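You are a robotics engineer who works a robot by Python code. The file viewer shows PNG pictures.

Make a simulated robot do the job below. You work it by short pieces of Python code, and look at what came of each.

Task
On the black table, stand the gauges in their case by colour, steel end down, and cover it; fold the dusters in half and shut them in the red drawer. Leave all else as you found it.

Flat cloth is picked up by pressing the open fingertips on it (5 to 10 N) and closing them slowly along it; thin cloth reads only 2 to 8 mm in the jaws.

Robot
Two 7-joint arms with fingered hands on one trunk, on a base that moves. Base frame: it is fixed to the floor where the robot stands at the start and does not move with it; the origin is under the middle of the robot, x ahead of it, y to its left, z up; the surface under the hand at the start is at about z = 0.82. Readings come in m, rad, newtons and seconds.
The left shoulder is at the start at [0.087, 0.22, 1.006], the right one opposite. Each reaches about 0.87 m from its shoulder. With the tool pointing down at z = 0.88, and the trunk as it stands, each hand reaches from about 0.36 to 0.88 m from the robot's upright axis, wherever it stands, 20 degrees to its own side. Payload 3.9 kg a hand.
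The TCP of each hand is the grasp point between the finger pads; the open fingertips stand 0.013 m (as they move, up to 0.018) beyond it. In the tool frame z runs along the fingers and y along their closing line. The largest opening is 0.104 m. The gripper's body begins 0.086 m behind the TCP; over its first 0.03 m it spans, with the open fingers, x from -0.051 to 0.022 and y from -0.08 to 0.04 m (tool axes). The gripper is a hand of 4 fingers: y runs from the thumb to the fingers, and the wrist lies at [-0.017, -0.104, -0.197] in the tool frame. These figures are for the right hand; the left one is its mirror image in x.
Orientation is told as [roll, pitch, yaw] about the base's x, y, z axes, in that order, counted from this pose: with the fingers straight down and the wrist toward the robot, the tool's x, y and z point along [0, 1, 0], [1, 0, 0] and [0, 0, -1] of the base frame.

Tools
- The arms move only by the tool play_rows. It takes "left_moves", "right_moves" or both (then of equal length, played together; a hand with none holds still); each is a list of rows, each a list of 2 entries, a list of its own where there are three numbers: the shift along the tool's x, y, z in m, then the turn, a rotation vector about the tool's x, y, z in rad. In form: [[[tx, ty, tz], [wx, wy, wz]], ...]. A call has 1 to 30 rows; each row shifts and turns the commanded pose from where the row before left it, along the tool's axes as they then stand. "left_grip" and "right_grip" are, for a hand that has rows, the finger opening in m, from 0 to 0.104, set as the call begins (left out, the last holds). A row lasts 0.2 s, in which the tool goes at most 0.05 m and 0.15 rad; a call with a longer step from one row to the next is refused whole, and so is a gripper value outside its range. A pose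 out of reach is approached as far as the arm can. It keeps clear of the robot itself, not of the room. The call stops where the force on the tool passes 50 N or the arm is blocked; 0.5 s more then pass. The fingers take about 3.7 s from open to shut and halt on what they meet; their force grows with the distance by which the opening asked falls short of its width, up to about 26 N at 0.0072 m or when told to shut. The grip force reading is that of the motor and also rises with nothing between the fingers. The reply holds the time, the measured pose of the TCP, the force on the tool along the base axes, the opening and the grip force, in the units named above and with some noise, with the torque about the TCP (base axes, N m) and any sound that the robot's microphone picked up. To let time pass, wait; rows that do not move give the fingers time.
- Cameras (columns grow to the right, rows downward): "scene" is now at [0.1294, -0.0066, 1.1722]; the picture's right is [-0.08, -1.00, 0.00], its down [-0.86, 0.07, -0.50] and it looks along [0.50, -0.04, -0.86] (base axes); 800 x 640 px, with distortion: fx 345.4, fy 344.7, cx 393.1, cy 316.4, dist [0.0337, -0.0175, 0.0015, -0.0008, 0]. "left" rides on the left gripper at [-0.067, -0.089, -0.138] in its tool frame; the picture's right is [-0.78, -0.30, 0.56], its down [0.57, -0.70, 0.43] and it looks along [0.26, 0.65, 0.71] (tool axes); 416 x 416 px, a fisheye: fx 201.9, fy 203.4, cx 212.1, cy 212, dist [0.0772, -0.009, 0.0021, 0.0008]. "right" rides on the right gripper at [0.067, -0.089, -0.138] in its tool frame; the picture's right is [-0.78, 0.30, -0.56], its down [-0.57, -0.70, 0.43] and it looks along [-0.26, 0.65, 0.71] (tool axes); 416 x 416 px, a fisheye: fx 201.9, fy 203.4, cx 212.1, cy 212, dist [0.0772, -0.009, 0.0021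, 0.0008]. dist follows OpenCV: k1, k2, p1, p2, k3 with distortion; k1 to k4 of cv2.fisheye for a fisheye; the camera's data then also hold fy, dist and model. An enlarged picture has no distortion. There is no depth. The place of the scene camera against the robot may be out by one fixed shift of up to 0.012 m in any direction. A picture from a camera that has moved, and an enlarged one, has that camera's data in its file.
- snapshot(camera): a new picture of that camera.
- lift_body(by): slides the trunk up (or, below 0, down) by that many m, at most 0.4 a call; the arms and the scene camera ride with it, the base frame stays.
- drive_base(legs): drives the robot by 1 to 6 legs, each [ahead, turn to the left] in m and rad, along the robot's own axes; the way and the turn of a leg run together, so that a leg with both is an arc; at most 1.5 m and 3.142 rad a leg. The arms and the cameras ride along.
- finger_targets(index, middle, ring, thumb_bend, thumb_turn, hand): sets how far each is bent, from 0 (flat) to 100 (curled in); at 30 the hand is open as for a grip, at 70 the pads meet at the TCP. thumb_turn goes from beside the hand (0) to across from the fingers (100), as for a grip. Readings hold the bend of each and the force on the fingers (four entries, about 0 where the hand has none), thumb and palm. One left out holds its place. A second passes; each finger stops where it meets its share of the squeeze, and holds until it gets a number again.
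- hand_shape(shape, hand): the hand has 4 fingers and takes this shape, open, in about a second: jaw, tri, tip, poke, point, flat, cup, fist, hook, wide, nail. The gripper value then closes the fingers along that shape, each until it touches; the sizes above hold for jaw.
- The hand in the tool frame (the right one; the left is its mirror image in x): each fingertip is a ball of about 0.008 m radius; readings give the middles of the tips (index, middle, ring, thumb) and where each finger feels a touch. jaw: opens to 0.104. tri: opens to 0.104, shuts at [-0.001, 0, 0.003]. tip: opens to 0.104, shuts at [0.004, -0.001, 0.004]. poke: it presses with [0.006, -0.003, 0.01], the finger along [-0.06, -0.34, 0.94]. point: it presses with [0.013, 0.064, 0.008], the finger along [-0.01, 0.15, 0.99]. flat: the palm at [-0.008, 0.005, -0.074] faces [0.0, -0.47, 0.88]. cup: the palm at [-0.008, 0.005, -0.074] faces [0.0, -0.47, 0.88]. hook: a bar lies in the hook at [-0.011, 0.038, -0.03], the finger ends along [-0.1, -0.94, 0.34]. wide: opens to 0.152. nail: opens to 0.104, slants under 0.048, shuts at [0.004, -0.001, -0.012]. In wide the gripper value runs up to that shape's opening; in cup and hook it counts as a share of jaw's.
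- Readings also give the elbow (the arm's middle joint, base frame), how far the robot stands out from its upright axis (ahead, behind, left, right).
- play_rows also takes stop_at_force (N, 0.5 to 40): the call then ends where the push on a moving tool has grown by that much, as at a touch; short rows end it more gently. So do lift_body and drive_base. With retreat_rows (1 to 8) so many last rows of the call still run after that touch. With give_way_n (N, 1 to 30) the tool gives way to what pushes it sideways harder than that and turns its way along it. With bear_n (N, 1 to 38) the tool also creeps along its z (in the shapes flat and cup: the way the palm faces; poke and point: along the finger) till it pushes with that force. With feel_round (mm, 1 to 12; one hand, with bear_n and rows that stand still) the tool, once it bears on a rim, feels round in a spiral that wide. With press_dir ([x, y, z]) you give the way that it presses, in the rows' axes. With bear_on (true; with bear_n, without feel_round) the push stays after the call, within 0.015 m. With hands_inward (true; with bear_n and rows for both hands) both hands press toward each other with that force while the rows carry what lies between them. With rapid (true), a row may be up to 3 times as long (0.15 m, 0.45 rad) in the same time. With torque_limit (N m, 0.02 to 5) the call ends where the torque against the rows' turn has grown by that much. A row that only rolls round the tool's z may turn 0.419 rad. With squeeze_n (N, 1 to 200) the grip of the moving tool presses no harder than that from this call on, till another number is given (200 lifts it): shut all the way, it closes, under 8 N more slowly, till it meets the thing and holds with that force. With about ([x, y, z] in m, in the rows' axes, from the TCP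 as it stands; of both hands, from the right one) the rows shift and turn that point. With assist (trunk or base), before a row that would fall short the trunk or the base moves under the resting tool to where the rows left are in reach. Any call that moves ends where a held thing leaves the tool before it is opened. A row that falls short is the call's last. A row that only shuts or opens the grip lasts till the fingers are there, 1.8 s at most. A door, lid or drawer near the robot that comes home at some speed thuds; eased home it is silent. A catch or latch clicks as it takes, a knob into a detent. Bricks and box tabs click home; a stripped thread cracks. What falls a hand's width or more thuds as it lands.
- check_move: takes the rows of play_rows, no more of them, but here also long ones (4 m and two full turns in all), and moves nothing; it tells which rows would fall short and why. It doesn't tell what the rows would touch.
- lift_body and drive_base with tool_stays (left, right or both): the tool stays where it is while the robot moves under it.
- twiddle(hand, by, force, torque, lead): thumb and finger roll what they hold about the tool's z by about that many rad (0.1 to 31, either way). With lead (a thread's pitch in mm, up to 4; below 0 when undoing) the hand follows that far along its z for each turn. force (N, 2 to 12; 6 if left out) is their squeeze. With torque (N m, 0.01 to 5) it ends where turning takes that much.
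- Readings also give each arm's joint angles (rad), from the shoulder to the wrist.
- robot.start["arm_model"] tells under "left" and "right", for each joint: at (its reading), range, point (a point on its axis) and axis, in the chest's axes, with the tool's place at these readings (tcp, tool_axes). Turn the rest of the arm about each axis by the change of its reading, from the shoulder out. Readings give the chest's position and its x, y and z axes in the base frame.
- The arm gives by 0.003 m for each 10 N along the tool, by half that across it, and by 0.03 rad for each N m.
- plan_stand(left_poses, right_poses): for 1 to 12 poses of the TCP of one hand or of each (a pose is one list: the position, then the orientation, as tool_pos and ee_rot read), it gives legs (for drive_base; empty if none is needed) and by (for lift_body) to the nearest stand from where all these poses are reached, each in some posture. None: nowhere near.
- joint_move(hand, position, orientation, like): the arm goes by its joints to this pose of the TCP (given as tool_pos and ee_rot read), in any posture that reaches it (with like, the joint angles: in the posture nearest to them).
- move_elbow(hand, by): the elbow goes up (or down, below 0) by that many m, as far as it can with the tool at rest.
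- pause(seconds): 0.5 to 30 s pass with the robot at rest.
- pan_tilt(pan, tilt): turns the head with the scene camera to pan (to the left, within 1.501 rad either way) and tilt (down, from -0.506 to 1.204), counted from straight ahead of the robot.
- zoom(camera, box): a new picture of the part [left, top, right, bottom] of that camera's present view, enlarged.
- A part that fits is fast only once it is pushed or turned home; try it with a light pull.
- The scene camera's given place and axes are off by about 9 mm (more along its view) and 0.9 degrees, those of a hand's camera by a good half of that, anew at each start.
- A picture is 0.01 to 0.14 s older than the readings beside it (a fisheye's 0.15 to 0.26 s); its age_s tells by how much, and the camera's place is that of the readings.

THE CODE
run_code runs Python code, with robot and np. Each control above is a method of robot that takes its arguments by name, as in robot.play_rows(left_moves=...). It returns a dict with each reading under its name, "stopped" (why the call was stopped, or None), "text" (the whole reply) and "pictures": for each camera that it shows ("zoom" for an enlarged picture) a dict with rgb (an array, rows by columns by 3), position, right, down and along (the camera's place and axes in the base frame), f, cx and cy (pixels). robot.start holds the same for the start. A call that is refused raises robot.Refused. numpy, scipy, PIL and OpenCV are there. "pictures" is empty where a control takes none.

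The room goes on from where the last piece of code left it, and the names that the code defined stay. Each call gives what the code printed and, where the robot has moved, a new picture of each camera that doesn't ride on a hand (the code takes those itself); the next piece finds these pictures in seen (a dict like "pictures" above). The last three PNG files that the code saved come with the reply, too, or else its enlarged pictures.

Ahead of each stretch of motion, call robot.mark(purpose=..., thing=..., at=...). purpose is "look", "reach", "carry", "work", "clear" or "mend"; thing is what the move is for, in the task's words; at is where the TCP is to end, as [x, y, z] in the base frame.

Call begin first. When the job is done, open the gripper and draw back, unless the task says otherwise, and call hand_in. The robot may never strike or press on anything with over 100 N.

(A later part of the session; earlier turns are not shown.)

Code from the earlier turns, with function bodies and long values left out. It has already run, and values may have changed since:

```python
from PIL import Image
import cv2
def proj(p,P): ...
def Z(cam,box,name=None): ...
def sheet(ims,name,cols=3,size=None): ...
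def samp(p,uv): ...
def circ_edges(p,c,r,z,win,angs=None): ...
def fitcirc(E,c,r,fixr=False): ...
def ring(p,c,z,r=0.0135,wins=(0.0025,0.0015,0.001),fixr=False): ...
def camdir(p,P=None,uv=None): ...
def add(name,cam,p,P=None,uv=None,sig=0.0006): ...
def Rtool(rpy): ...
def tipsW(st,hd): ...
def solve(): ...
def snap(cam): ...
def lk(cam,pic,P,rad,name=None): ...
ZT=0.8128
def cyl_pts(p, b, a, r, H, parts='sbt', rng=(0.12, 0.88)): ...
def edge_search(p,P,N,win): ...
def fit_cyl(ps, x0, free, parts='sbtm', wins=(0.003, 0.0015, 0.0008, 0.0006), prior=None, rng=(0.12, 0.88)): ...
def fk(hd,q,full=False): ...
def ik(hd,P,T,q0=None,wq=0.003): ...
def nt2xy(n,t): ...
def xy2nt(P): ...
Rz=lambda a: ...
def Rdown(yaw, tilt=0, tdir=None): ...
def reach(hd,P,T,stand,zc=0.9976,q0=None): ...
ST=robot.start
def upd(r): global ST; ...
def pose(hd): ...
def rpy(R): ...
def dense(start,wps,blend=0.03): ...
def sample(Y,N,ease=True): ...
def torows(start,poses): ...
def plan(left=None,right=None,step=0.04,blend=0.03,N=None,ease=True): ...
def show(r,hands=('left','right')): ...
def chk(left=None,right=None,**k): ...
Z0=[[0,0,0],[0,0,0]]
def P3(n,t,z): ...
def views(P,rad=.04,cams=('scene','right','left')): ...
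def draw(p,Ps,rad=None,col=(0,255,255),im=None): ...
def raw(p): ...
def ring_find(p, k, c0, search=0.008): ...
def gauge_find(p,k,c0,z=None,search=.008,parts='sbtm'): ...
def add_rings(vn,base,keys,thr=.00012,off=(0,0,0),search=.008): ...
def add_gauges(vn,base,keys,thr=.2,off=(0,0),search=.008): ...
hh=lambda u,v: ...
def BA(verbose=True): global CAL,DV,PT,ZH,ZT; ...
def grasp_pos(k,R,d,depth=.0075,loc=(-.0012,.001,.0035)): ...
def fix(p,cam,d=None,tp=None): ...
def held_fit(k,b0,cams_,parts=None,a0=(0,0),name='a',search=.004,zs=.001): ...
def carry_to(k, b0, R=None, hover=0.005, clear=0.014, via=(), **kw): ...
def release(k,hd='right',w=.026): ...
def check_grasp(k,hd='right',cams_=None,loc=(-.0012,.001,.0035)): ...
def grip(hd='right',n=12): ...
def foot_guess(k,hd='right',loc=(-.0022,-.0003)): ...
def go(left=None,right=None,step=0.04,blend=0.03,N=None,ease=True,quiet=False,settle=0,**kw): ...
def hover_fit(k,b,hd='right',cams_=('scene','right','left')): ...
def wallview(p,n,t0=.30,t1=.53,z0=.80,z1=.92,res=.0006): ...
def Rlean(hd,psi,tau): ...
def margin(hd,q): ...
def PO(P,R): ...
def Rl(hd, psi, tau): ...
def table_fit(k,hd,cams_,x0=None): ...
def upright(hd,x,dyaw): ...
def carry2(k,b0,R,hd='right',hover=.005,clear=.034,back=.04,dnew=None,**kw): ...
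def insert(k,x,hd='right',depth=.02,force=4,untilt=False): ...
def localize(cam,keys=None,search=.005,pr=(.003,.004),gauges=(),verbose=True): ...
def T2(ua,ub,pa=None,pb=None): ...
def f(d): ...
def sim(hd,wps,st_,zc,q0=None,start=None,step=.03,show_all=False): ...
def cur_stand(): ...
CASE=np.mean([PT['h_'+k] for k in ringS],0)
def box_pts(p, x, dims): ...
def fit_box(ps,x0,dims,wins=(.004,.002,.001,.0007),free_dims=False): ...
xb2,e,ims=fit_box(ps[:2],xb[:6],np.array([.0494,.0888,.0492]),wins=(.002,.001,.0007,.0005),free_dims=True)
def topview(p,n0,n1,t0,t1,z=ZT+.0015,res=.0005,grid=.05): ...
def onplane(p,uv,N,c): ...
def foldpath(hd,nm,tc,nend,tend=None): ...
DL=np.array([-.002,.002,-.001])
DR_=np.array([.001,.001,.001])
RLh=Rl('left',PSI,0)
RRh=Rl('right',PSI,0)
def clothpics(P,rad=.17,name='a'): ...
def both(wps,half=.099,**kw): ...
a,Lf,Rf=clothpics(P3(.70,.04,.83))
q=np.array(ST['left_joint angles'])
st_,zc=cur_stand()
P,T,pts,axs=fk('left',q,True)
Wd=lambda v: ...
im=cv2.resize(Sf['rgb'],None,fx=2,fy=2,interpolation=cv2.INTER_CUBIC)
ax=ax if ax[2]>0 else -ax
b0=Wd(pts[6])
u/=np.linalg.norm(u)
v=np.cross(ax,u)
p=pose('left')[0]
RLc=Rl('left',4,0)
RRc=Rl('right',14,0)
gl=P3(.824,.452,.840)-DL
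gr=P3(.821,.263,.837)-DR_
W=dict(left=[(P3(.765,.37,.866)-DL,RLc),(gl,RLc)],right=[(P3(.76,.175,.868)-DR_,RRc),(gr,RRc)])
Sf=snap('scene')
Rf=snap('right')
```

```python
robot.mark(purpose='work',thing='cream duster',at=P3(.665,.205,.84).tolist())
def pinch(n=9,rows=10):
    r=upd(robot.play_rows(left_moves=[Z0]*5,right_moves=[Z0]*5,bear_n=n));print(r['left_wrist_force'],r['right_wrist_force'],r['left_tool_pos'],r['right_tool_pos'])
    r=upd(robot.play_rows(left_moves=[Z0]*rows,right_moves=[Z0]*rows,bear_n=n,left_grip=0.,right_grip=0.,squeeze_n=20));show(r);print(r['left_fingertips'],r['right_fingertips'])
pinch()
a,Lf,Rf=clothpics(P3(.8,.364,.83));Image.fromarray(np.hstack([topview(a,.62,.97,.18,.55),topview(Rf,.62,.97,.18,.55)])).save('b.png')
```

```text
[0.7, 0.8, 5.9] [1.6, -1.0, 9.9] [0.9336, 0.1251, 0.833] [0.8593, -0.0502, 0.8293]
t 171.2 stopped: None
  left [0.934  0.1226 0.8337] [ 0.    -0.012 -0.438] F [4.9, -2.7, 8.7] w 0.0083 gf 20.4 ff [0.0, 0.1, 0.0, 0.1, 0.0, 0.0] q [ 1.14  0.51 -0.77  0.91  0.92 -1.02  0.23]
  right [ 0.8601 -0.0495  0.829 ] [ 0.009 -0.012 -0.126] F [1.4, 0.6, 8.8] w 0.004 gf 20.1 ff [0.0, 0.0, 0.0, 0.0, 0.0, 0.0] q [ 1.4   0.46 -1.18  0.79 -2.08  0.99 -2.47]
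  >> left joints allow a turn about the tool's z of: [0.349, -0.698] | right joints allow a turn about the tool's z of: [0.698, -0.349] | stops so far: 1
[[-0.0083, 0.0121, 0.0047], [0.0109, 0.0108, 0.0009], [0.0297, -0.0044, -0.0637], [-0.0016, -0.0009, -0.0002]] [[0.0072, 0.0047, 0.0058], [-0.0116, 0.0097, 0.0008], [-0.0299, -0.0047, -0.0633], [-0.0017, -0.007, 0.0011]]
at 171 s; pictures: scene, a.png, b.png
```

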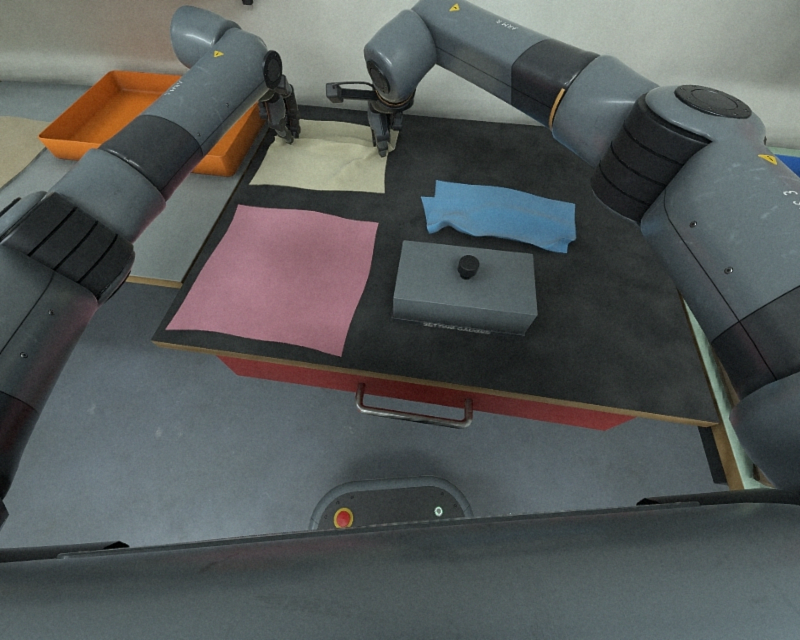

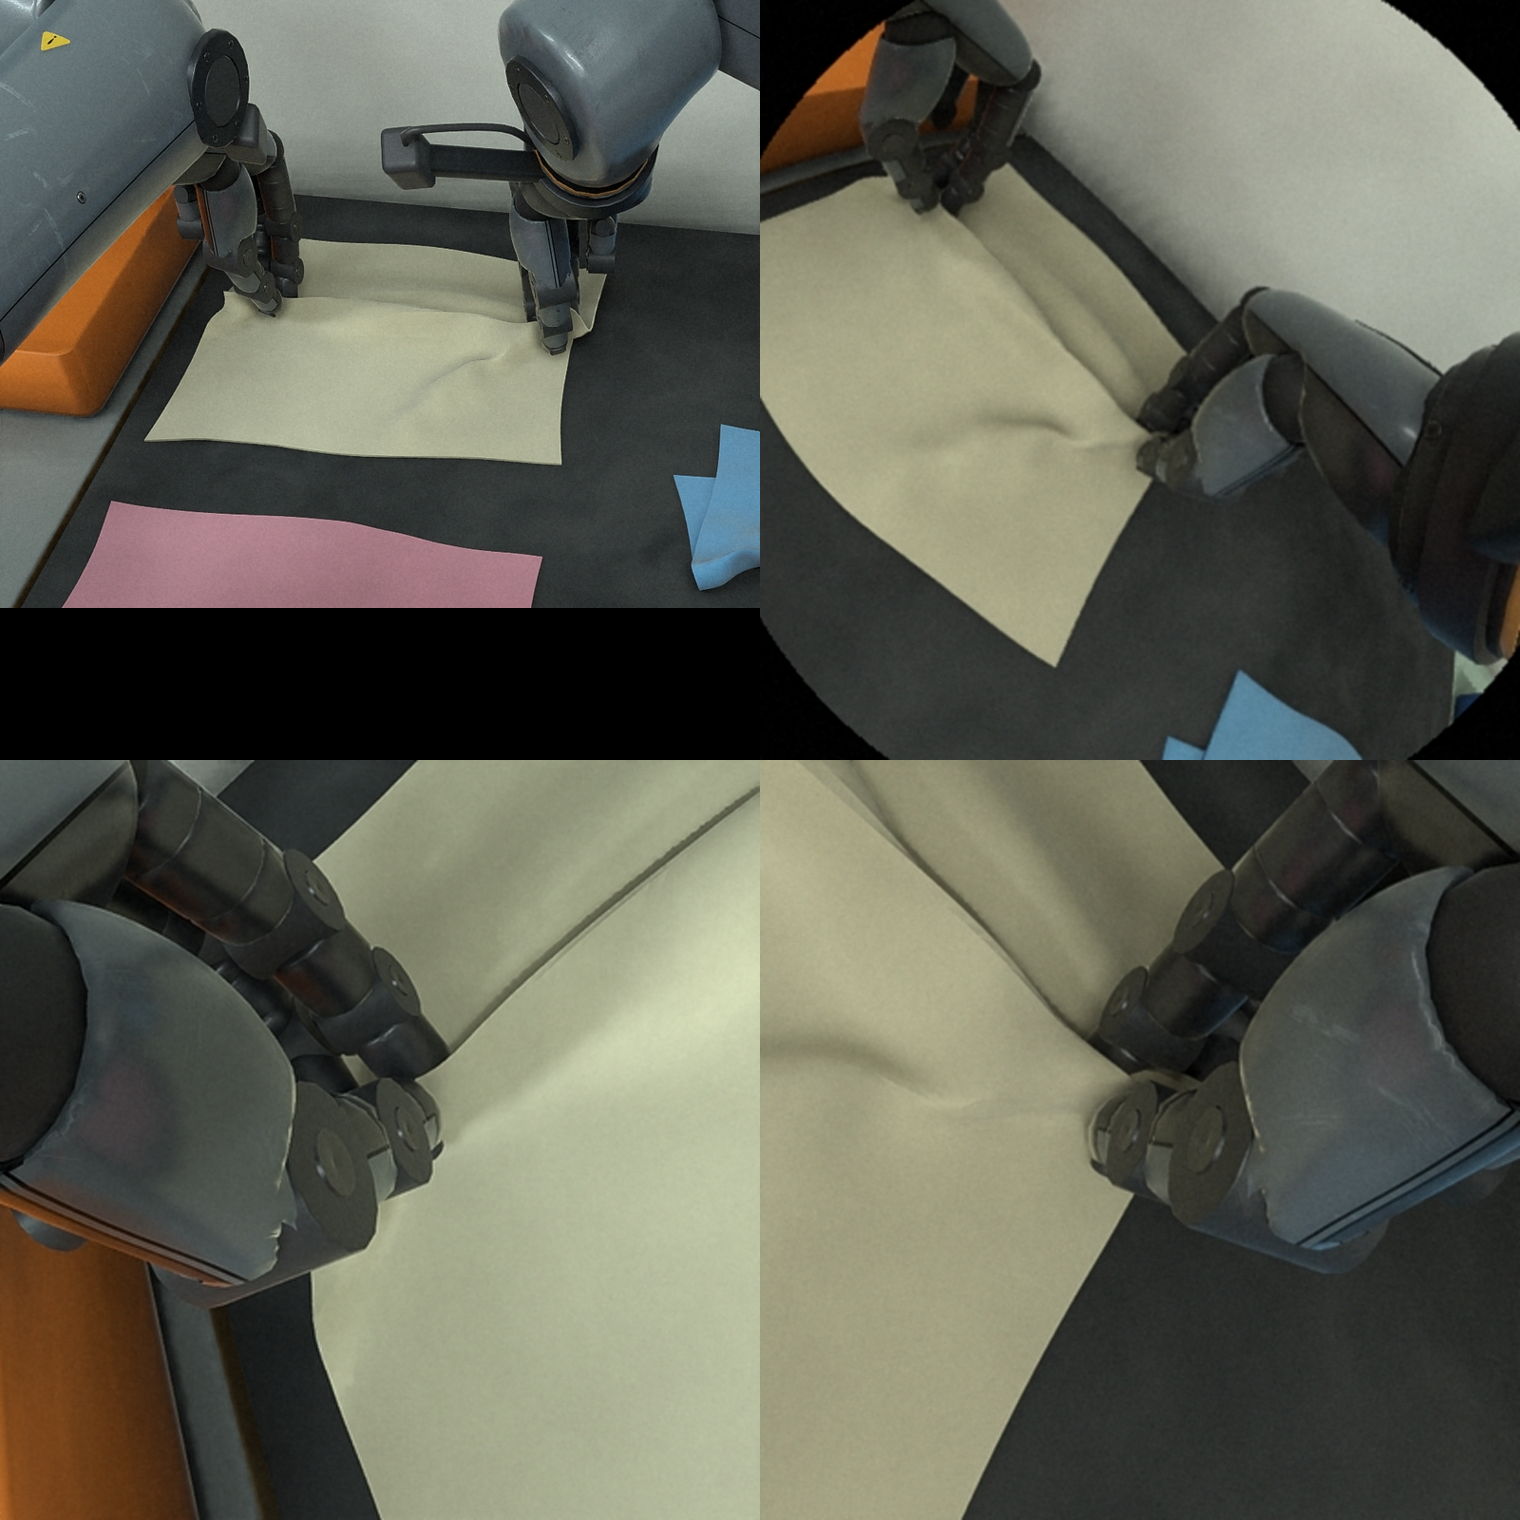

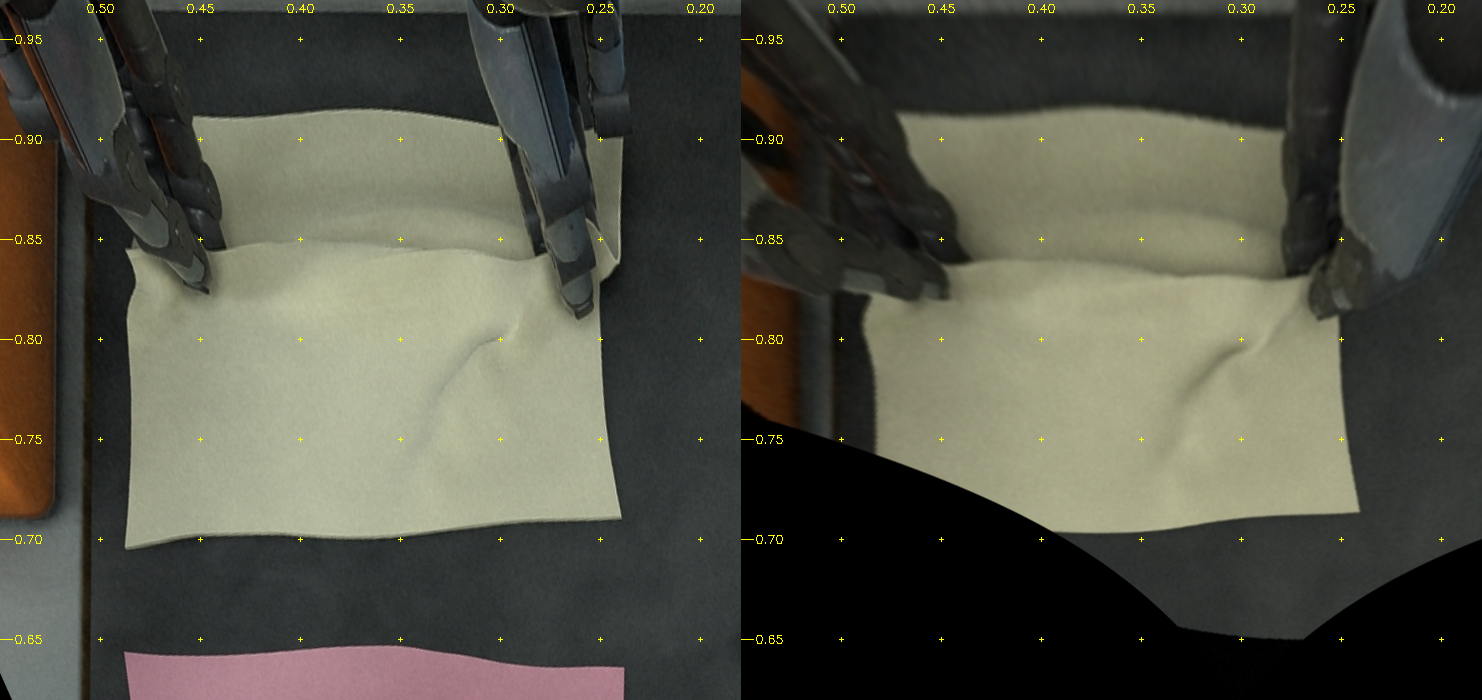

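```python
def both(wps,half=.099,RL=None,RR=None,dn=.002,**kw):
    return go(left=[(P3(n+dn,t+half,z)-DL,RL if RL is not None else RLh) for n,t,z in wps],right=[(P3(n,t-half,z)-DR_,RR if RR is not None else RRh) for n,t,z in wps],**kw)
K=dict(half=.0945,RL=RLc,RR=RRc,dn=-.003)
both([(.82,.35,.847),(.815,.305,.853),(.815,.30,.985)],step=.02,blend=.012,settle=2,**K)
Sf=snap('scene');Lf=snap('left');Rf=snap('right');sheet([lk('scene',Sf,P3(.81,.30,.9),.17),Rf],'a',2,760)
```

```text
t 174.5 stopped: None
  left [0.9028 0.0755 0.9774] [-0.002  0.014 -0.438] F [0.0, -1.2, -0.4] w 0.0018 gf 20.0 ff [0.0, 0.0, 0.0, 0.0, 0.1, 0.0] q [ 1.32  0.52 -0.69  1.06  0.93 -1.33  0.35]
  right [ 0.8351 -0.1017  0.9785] [-0.002  0.007 -0.119] F [0.0, 1.0, 0.1] w 0.0029 gf 19.9 ff [0.0, 0.0, 0.1, 0.0, 0.0, 0.1] q [ 1.54  0.71 -1.1   0.98 -1.93  1.23 -2.57]
  >> left joints allow a turn about the tool's z of: [0.524, -0.698] | right joints allow a turn about the tool's z of: [1.047, -0.175] | stops so far: 1
at 175 s; pictures: scene, a.png
```

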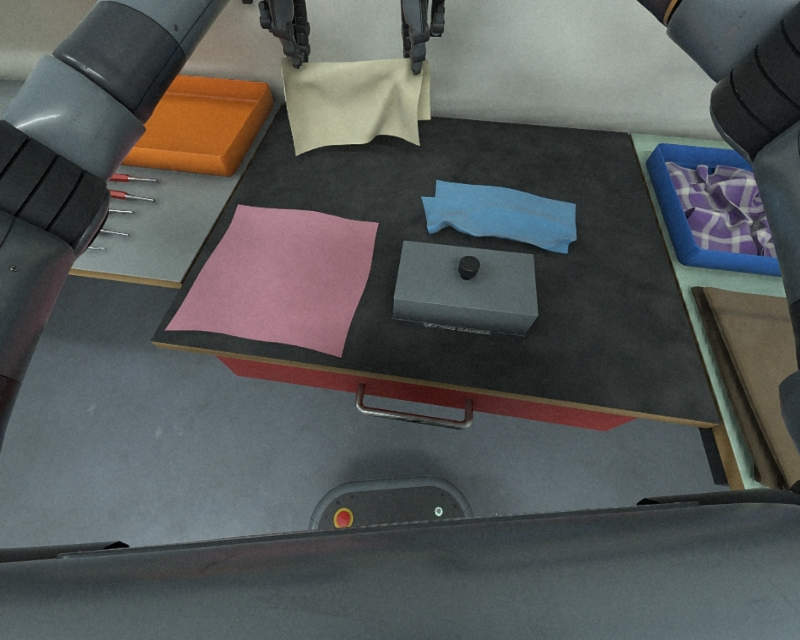

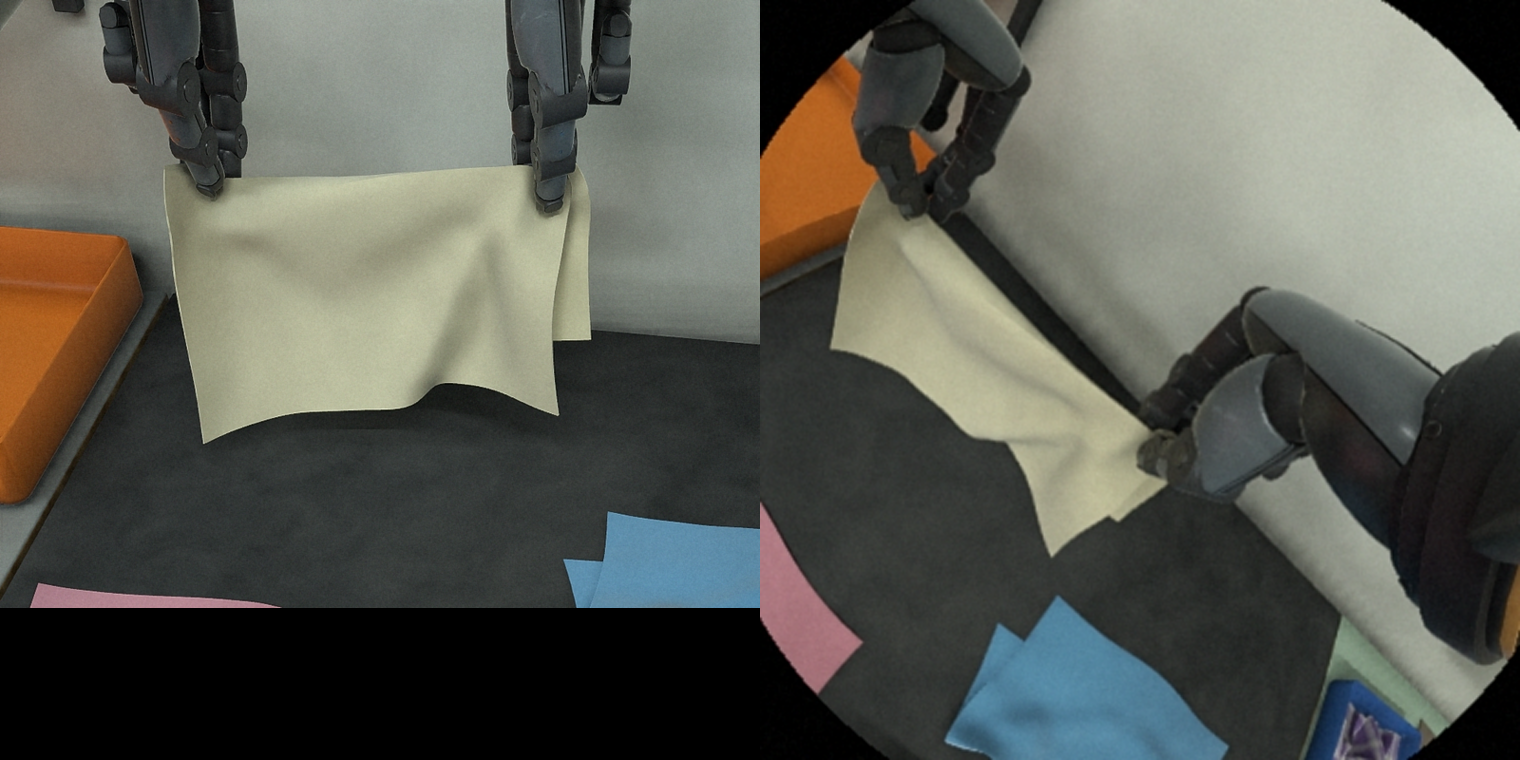

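```python
both([(.828,.305,.975),(.80,.305,.95),(.70,.305,.85),(.675,.305,.839)],step=.02,blend=.015,**K)
robot.mark(purpose='clear',thing='cream duster',at=P3(.64,.21,.93).tolist())
both([(.665,.305,.842)],N=4,ease=False,left_grip=.034,right_grip=.034,quiet=True,**K)
both([(.652,.305,.862),(.64,.305,.93)],step=.02,blend=.01,settle=2,**K)
a,Lf,Rf=clothpics(P3(.73,.305,.83));Image.fromarray(np.hstack([topview(a,.58,.88,.12,.5),topview(lk('right',Rf,P3(.73,.305,.82),.16),.58,.88,.12,.5)])).save('b.png')
```

```text
t 178.6 stopped: None
  left [0.7722 0.1299 0.8402] [ 0.003  0.    -0.44 ] F [-0.1, -1.9, 0.3] w 0.0018 gf 19.6 ff [0.0, 0.0, 0.0, 0.0, 0.0, 0.0] q [ 0.72  0.82 -0.67  1.86  0.74 -1.28  0.63]
  right [ 0.7037 -0.0466  0.8394] [-0.002  0.003 -0.122] F [-0.6, 1.4, 2.0] w 0.0029 gf 19.5 ff [0.0, 0.0, 0.0, 0.0, 0.0, 0.0] q [ 1.33  0.88 -1.23  1.66 -2.17  1.22 -2.02]
  >> left joints allow a turn about the tool's z of: [2.094, -0.698] | right joints allow a turn about the tool's z of: [2.269, -0.698] | stops so far: 1
t 181.7 stopped: None
  left [0.7407 0.1425 0.9312] [-0.007 -0.002 -0.44 ] F [0.4, -0.3, -0.3] w 0.0338 gf 0.0 ff [0.0, 0.0, 0.0, 0.1, 0.0, 0.1] q [ 0.77  0.9  -0.53  2.03  0.89 -1.48  0.67]
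  right [ 0.6717 -0.0348  0.9285] [ 0.004 -0.003 -0.124] F [-0.4, -0.1, 0.4] w 0.0349 gf 0.1 ff [0.0, 0.0, 0.1, 0.0, 0.0, 0.0] q [ 1.44  0.96 -1.14  1.8  -2.04  1.37 -2.01]
  >> left joints allow a turn about the tool's z of: [3.316, -0.873] | right joints allow a turn about the tool's z of: [5.585, -0.698] | stops so far: 1
at 182 s; pictures: scene, a.png, b.png
```

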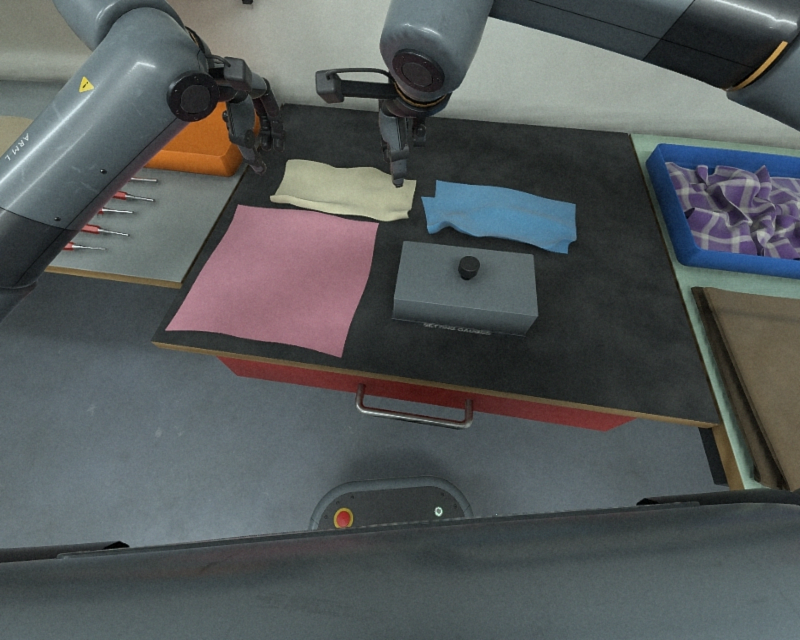

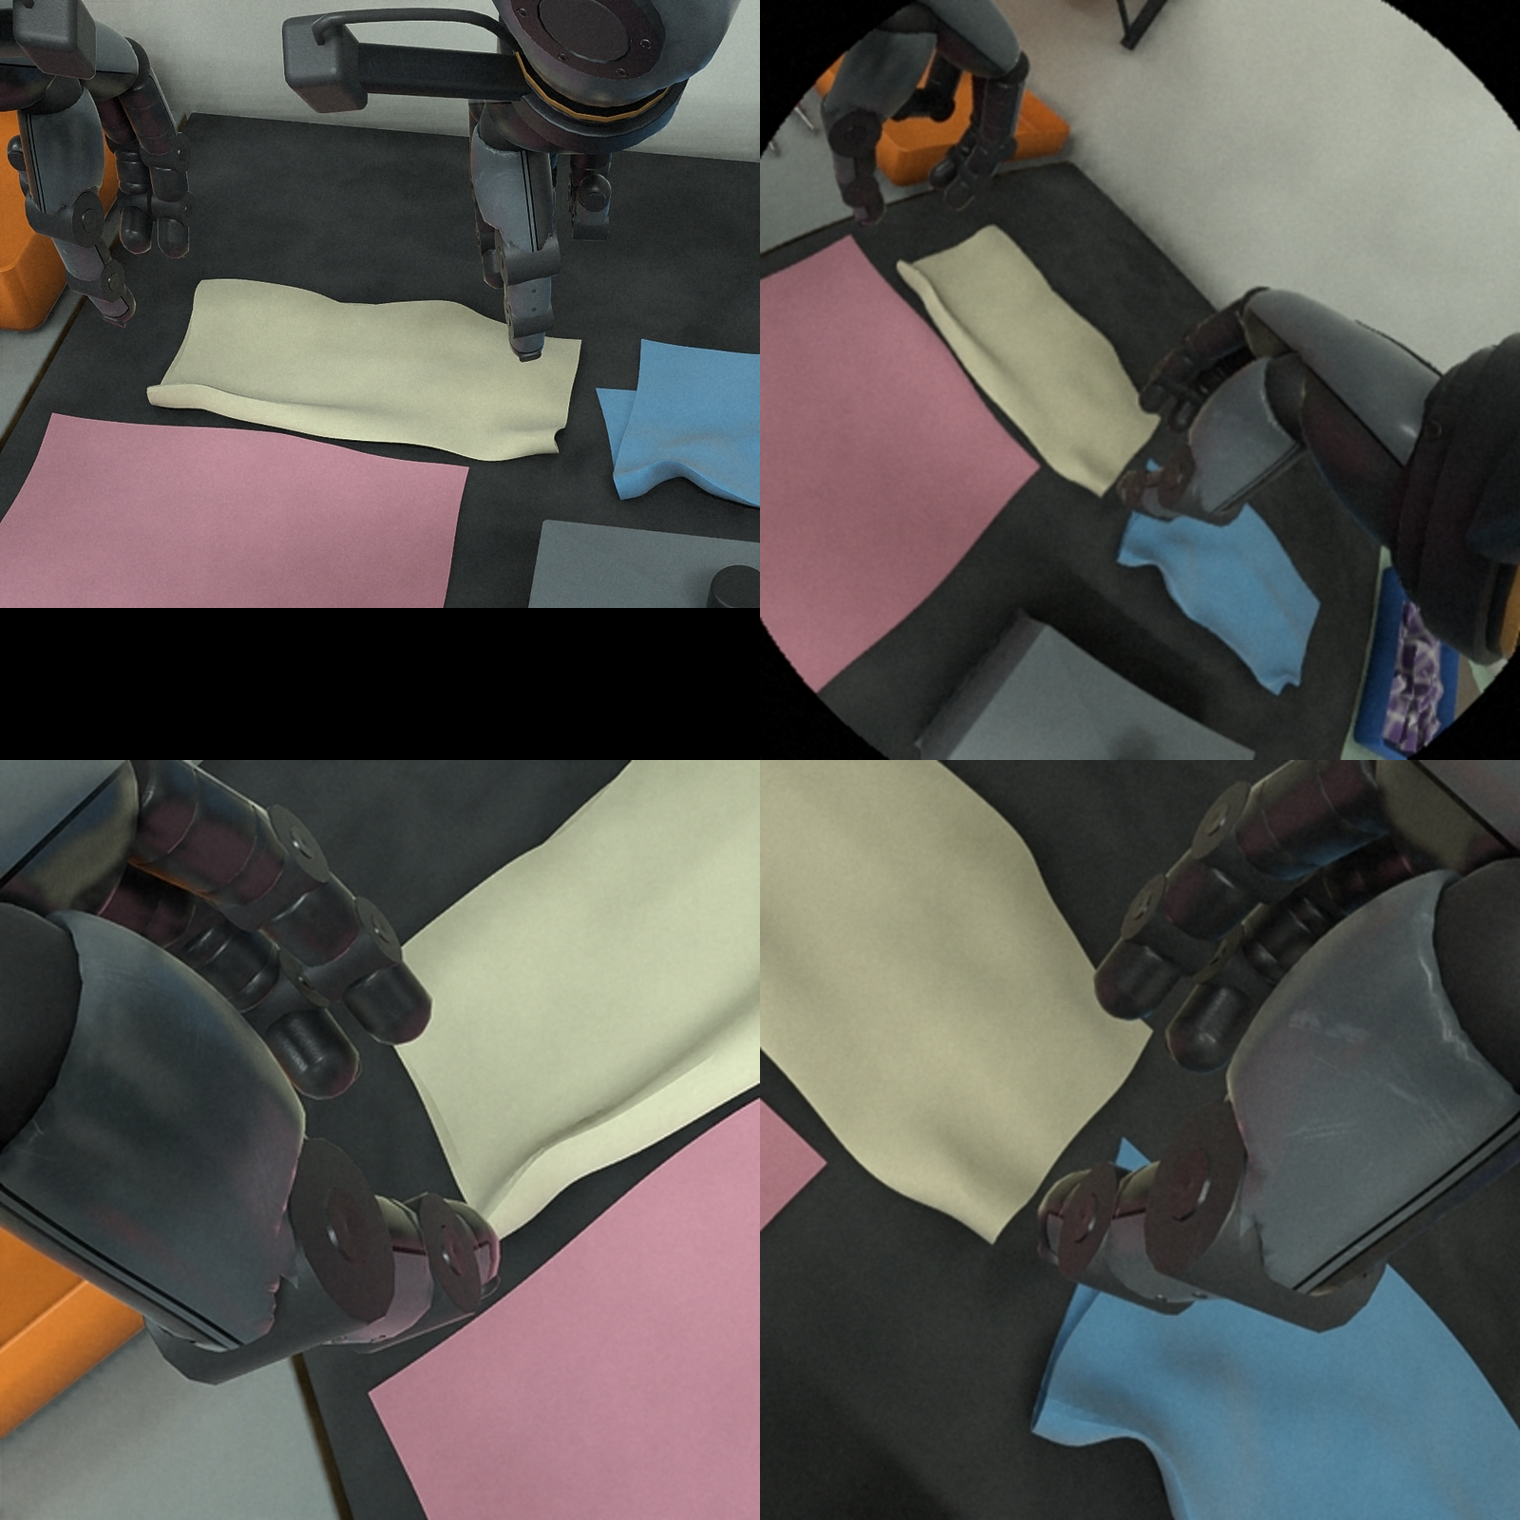

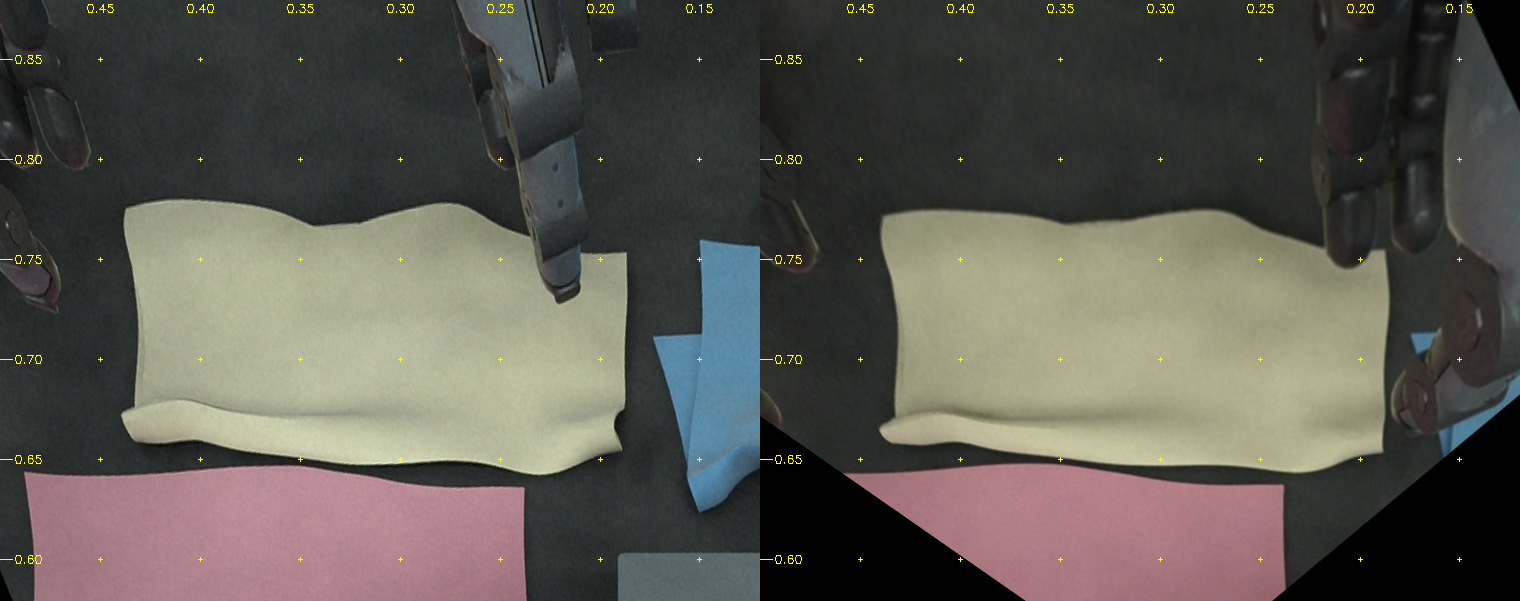

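```python
Sf=snap('scene')
ims=[lk('scene',Sf,P3(.73,.42,.825),.07),lk('right',Rf,P3(.74,.40,.825),.06),lk('left',Lf,P3(.76,.38,.825),.06),lk('left',Lf,P3(.74,.22,.825),.08)]
sheet(ims,'a',2,760)
```

```text
at 182 s; pictures: a.png
```

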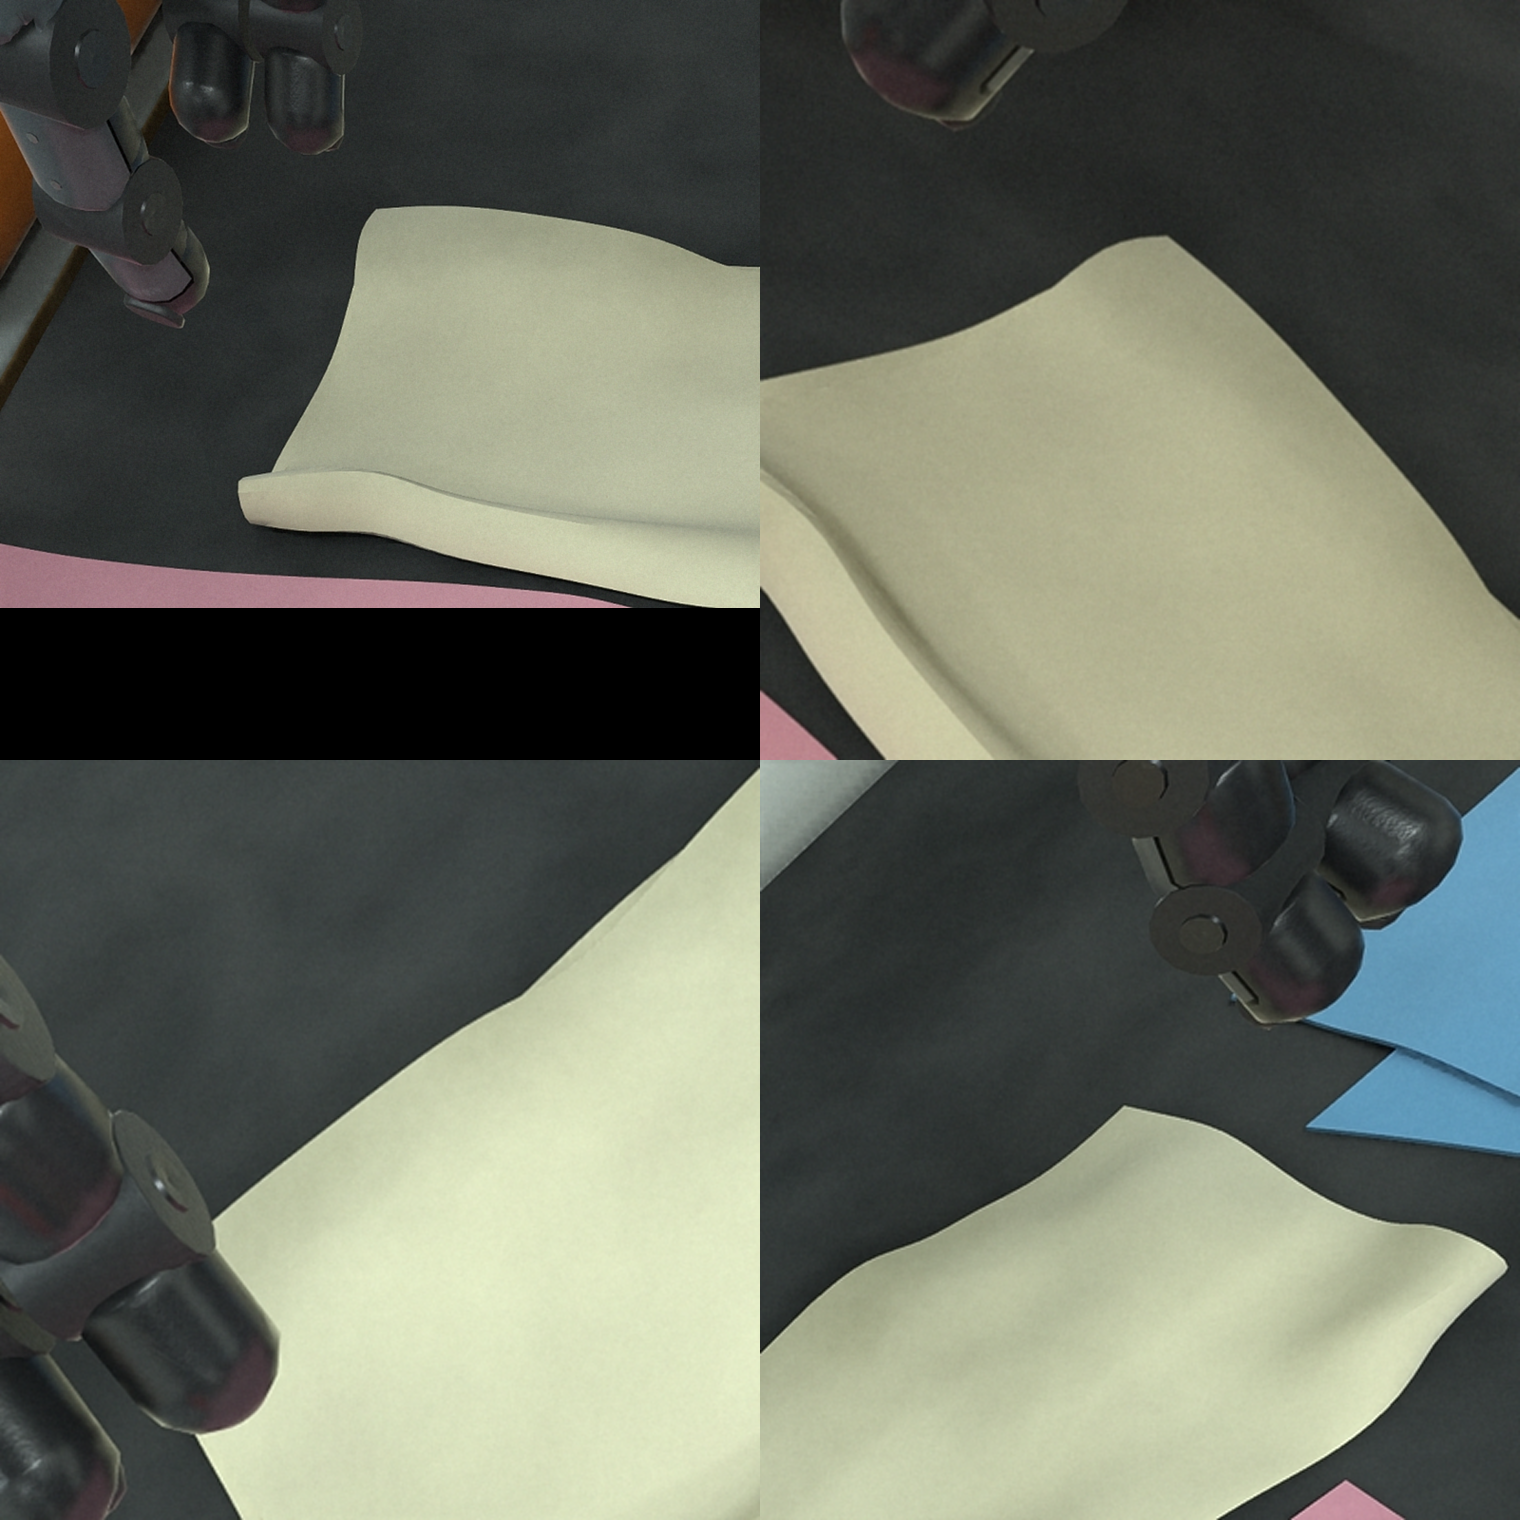

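```python
gl=P3(.537,.465,.840)-DL;gr=P3(.533,.266,.837)-DR_
robot.mark(purpose='reach',thing='pink duster',at=gr.tolist())
r=upd(robot.drive_base(legs=[[-.16,0]]));show(r);print(cur_stand(),xy2nt(ST['chest position']))
def locate_scene():
    # re-register the scene camera on the cover's outline
    b=snap('scene');p=lk('scene',b,CASE+[0,0,.005],.12);x,e,ims=fit_box([p],XCOV,DCOV,wins=(.006,.003,.001,.0007));return x,e,ims
XCOV=np.r_[CASE+[0,.0005,-.0195],0,0,0];DCOV=xb2[6:]
Sf=snap('scene');Image.fromarray(topview(fix(Z('scene',[150,90,620,300]),'scene'),.33,.82,-.12,.55)).save('a.png')
for hd,s in(('left',1),('right',-1)):
    R=Rl(hd,12,0);w=[(P3(n,.366+s*.1,z),R) for n,z in((.535,.87),(.535,.833),(.535,.95),(.59,1.0),(.55,.955),(.41,.84),(.39,.9))];print(hd,sim(hd,w,*cur_stand()))
```

```text
t 183.8 stopped: None
  left [0.5788 0.1694 0.9303] [-0.007  0.    -0.438] F [0.5, -0.3, -0.2] w 0.0338 gf 0.1 ff [0.0, 0.0, 0.0, 0.0, 0.0, 0.2] q [ 0.77  0.91 -0.53  2.03  0.89 -1.48  0.67]
  right [ 0.5101 -0.0086  0.9279] [ 0.004 -0.003 -0.124] F [-0.4, -0.5, 0.2] w 0.0349 gf 0.1 ff [0.0, 0.1, 0.0, 0.0, 0.0, 0.0] q [ 1.44  0.97 -1.14  1.8  -2.04  1.37 -2.01]
  >> stops so far: 1
((-0.0401, 0.1129, np.float64(-0.15816153259286744)), 1.0764) [-0.0779  0.091 ]
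left {'err': np.float64(0.0), 'elbow_min': array([0.16, 0.48, 0.96]), 'q4': (np.float64(1.38), np.float64(2.22)), 'qend': array([ 0.28,  1.2 , -0.13,  2.22,  1.15, -1.28,  0.34])}
right {'err': np.float64(0.0), 'elbow_min': array([ 0.37, -0.28,  1.08]), 'q4': (np.float64(1.08), np.float64(1.8)), 'qend': array([ 1.51,  0.64, -1.19,  1.8 , -2.15,  1.56, -1.69])}
at 184 s; pictures: scene, a.png
```

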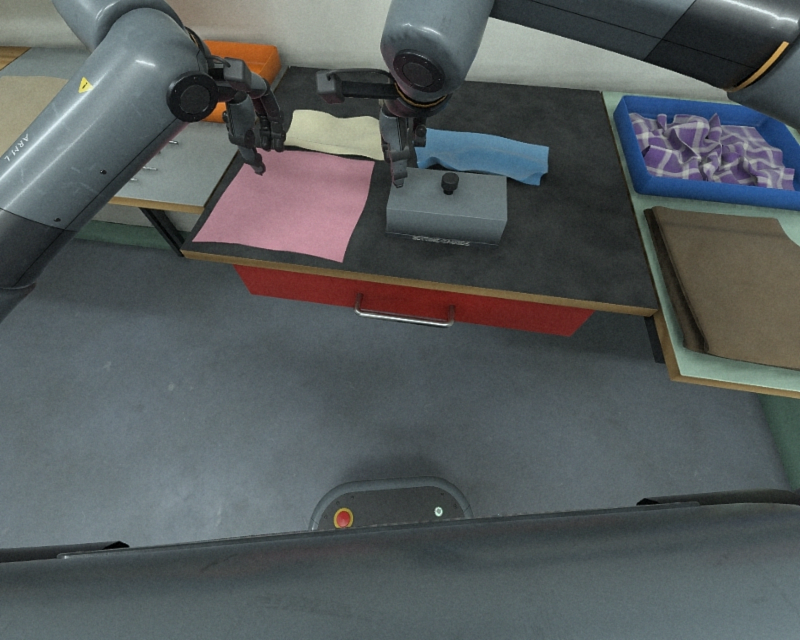

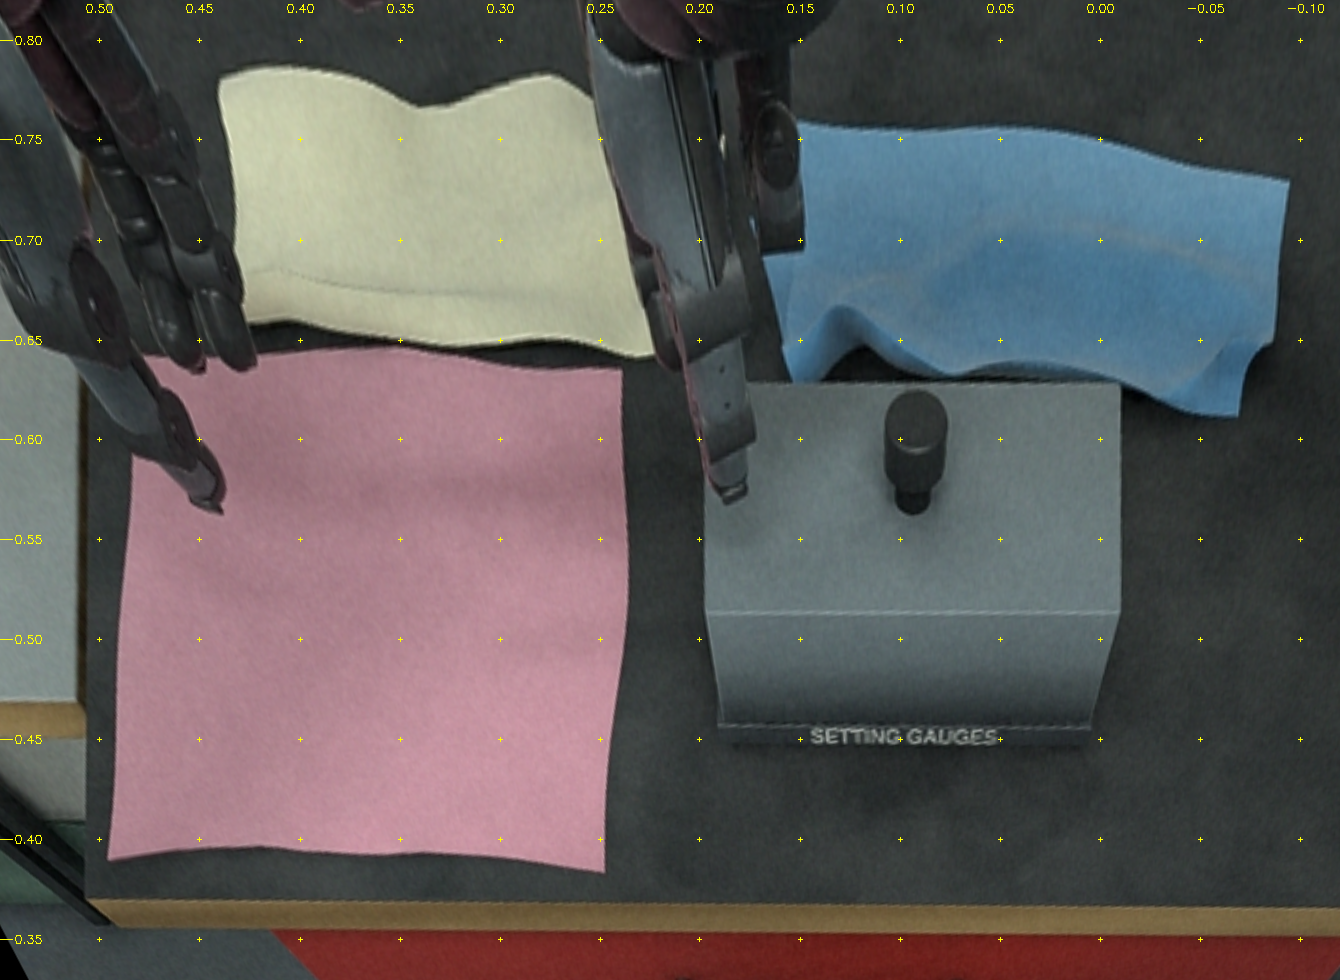

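```python
print(gl,gr, pose('left'), pose('right'))
```

```text
[0.6701 0.2394 0.841 ] [0.592 0.056 0.836] (array([0.5788, 0.1694, 0.9303]), array([[ 0.4241,  0.9056, -0.003 ],
       [ 0.9056, -0.4241, -0.0063],
       [-0.007 ,  0.    , -1.    ]])) (array([ 0.5101, -0.0086,  0.9279]), array([[ 0.1237,  0.9923,  0.0035],
       [ 0.9923, -0.1237,  0.0036],
       [ 0.004 ,  0.003 , -1.    ]]))
at 184 s; pictures: none, as the robot has not moved
```

```python
Sf=snap('scene');Image.fromarray(cv2.resize(Sf['rgb'],None,fx=1.5,fy=1.5,interpolation=cv2.INTER_CUBIC)).save('s.png')
a=lk('scene',Sf,P3(.58,.35,ZT),.27)
Image.fromarray(topview(a,.33,.85,.12,.55,res=.0006)).save('tv.png')
Image.fromarray(a['rgb']).save('a.png')
print(xy2nt(gl),xy2nt(gr))
```

```text
[0.5396 0.4639] [0.5324 0.2647]
at 184 s; pictures: s.png, tv.png, a.png
```

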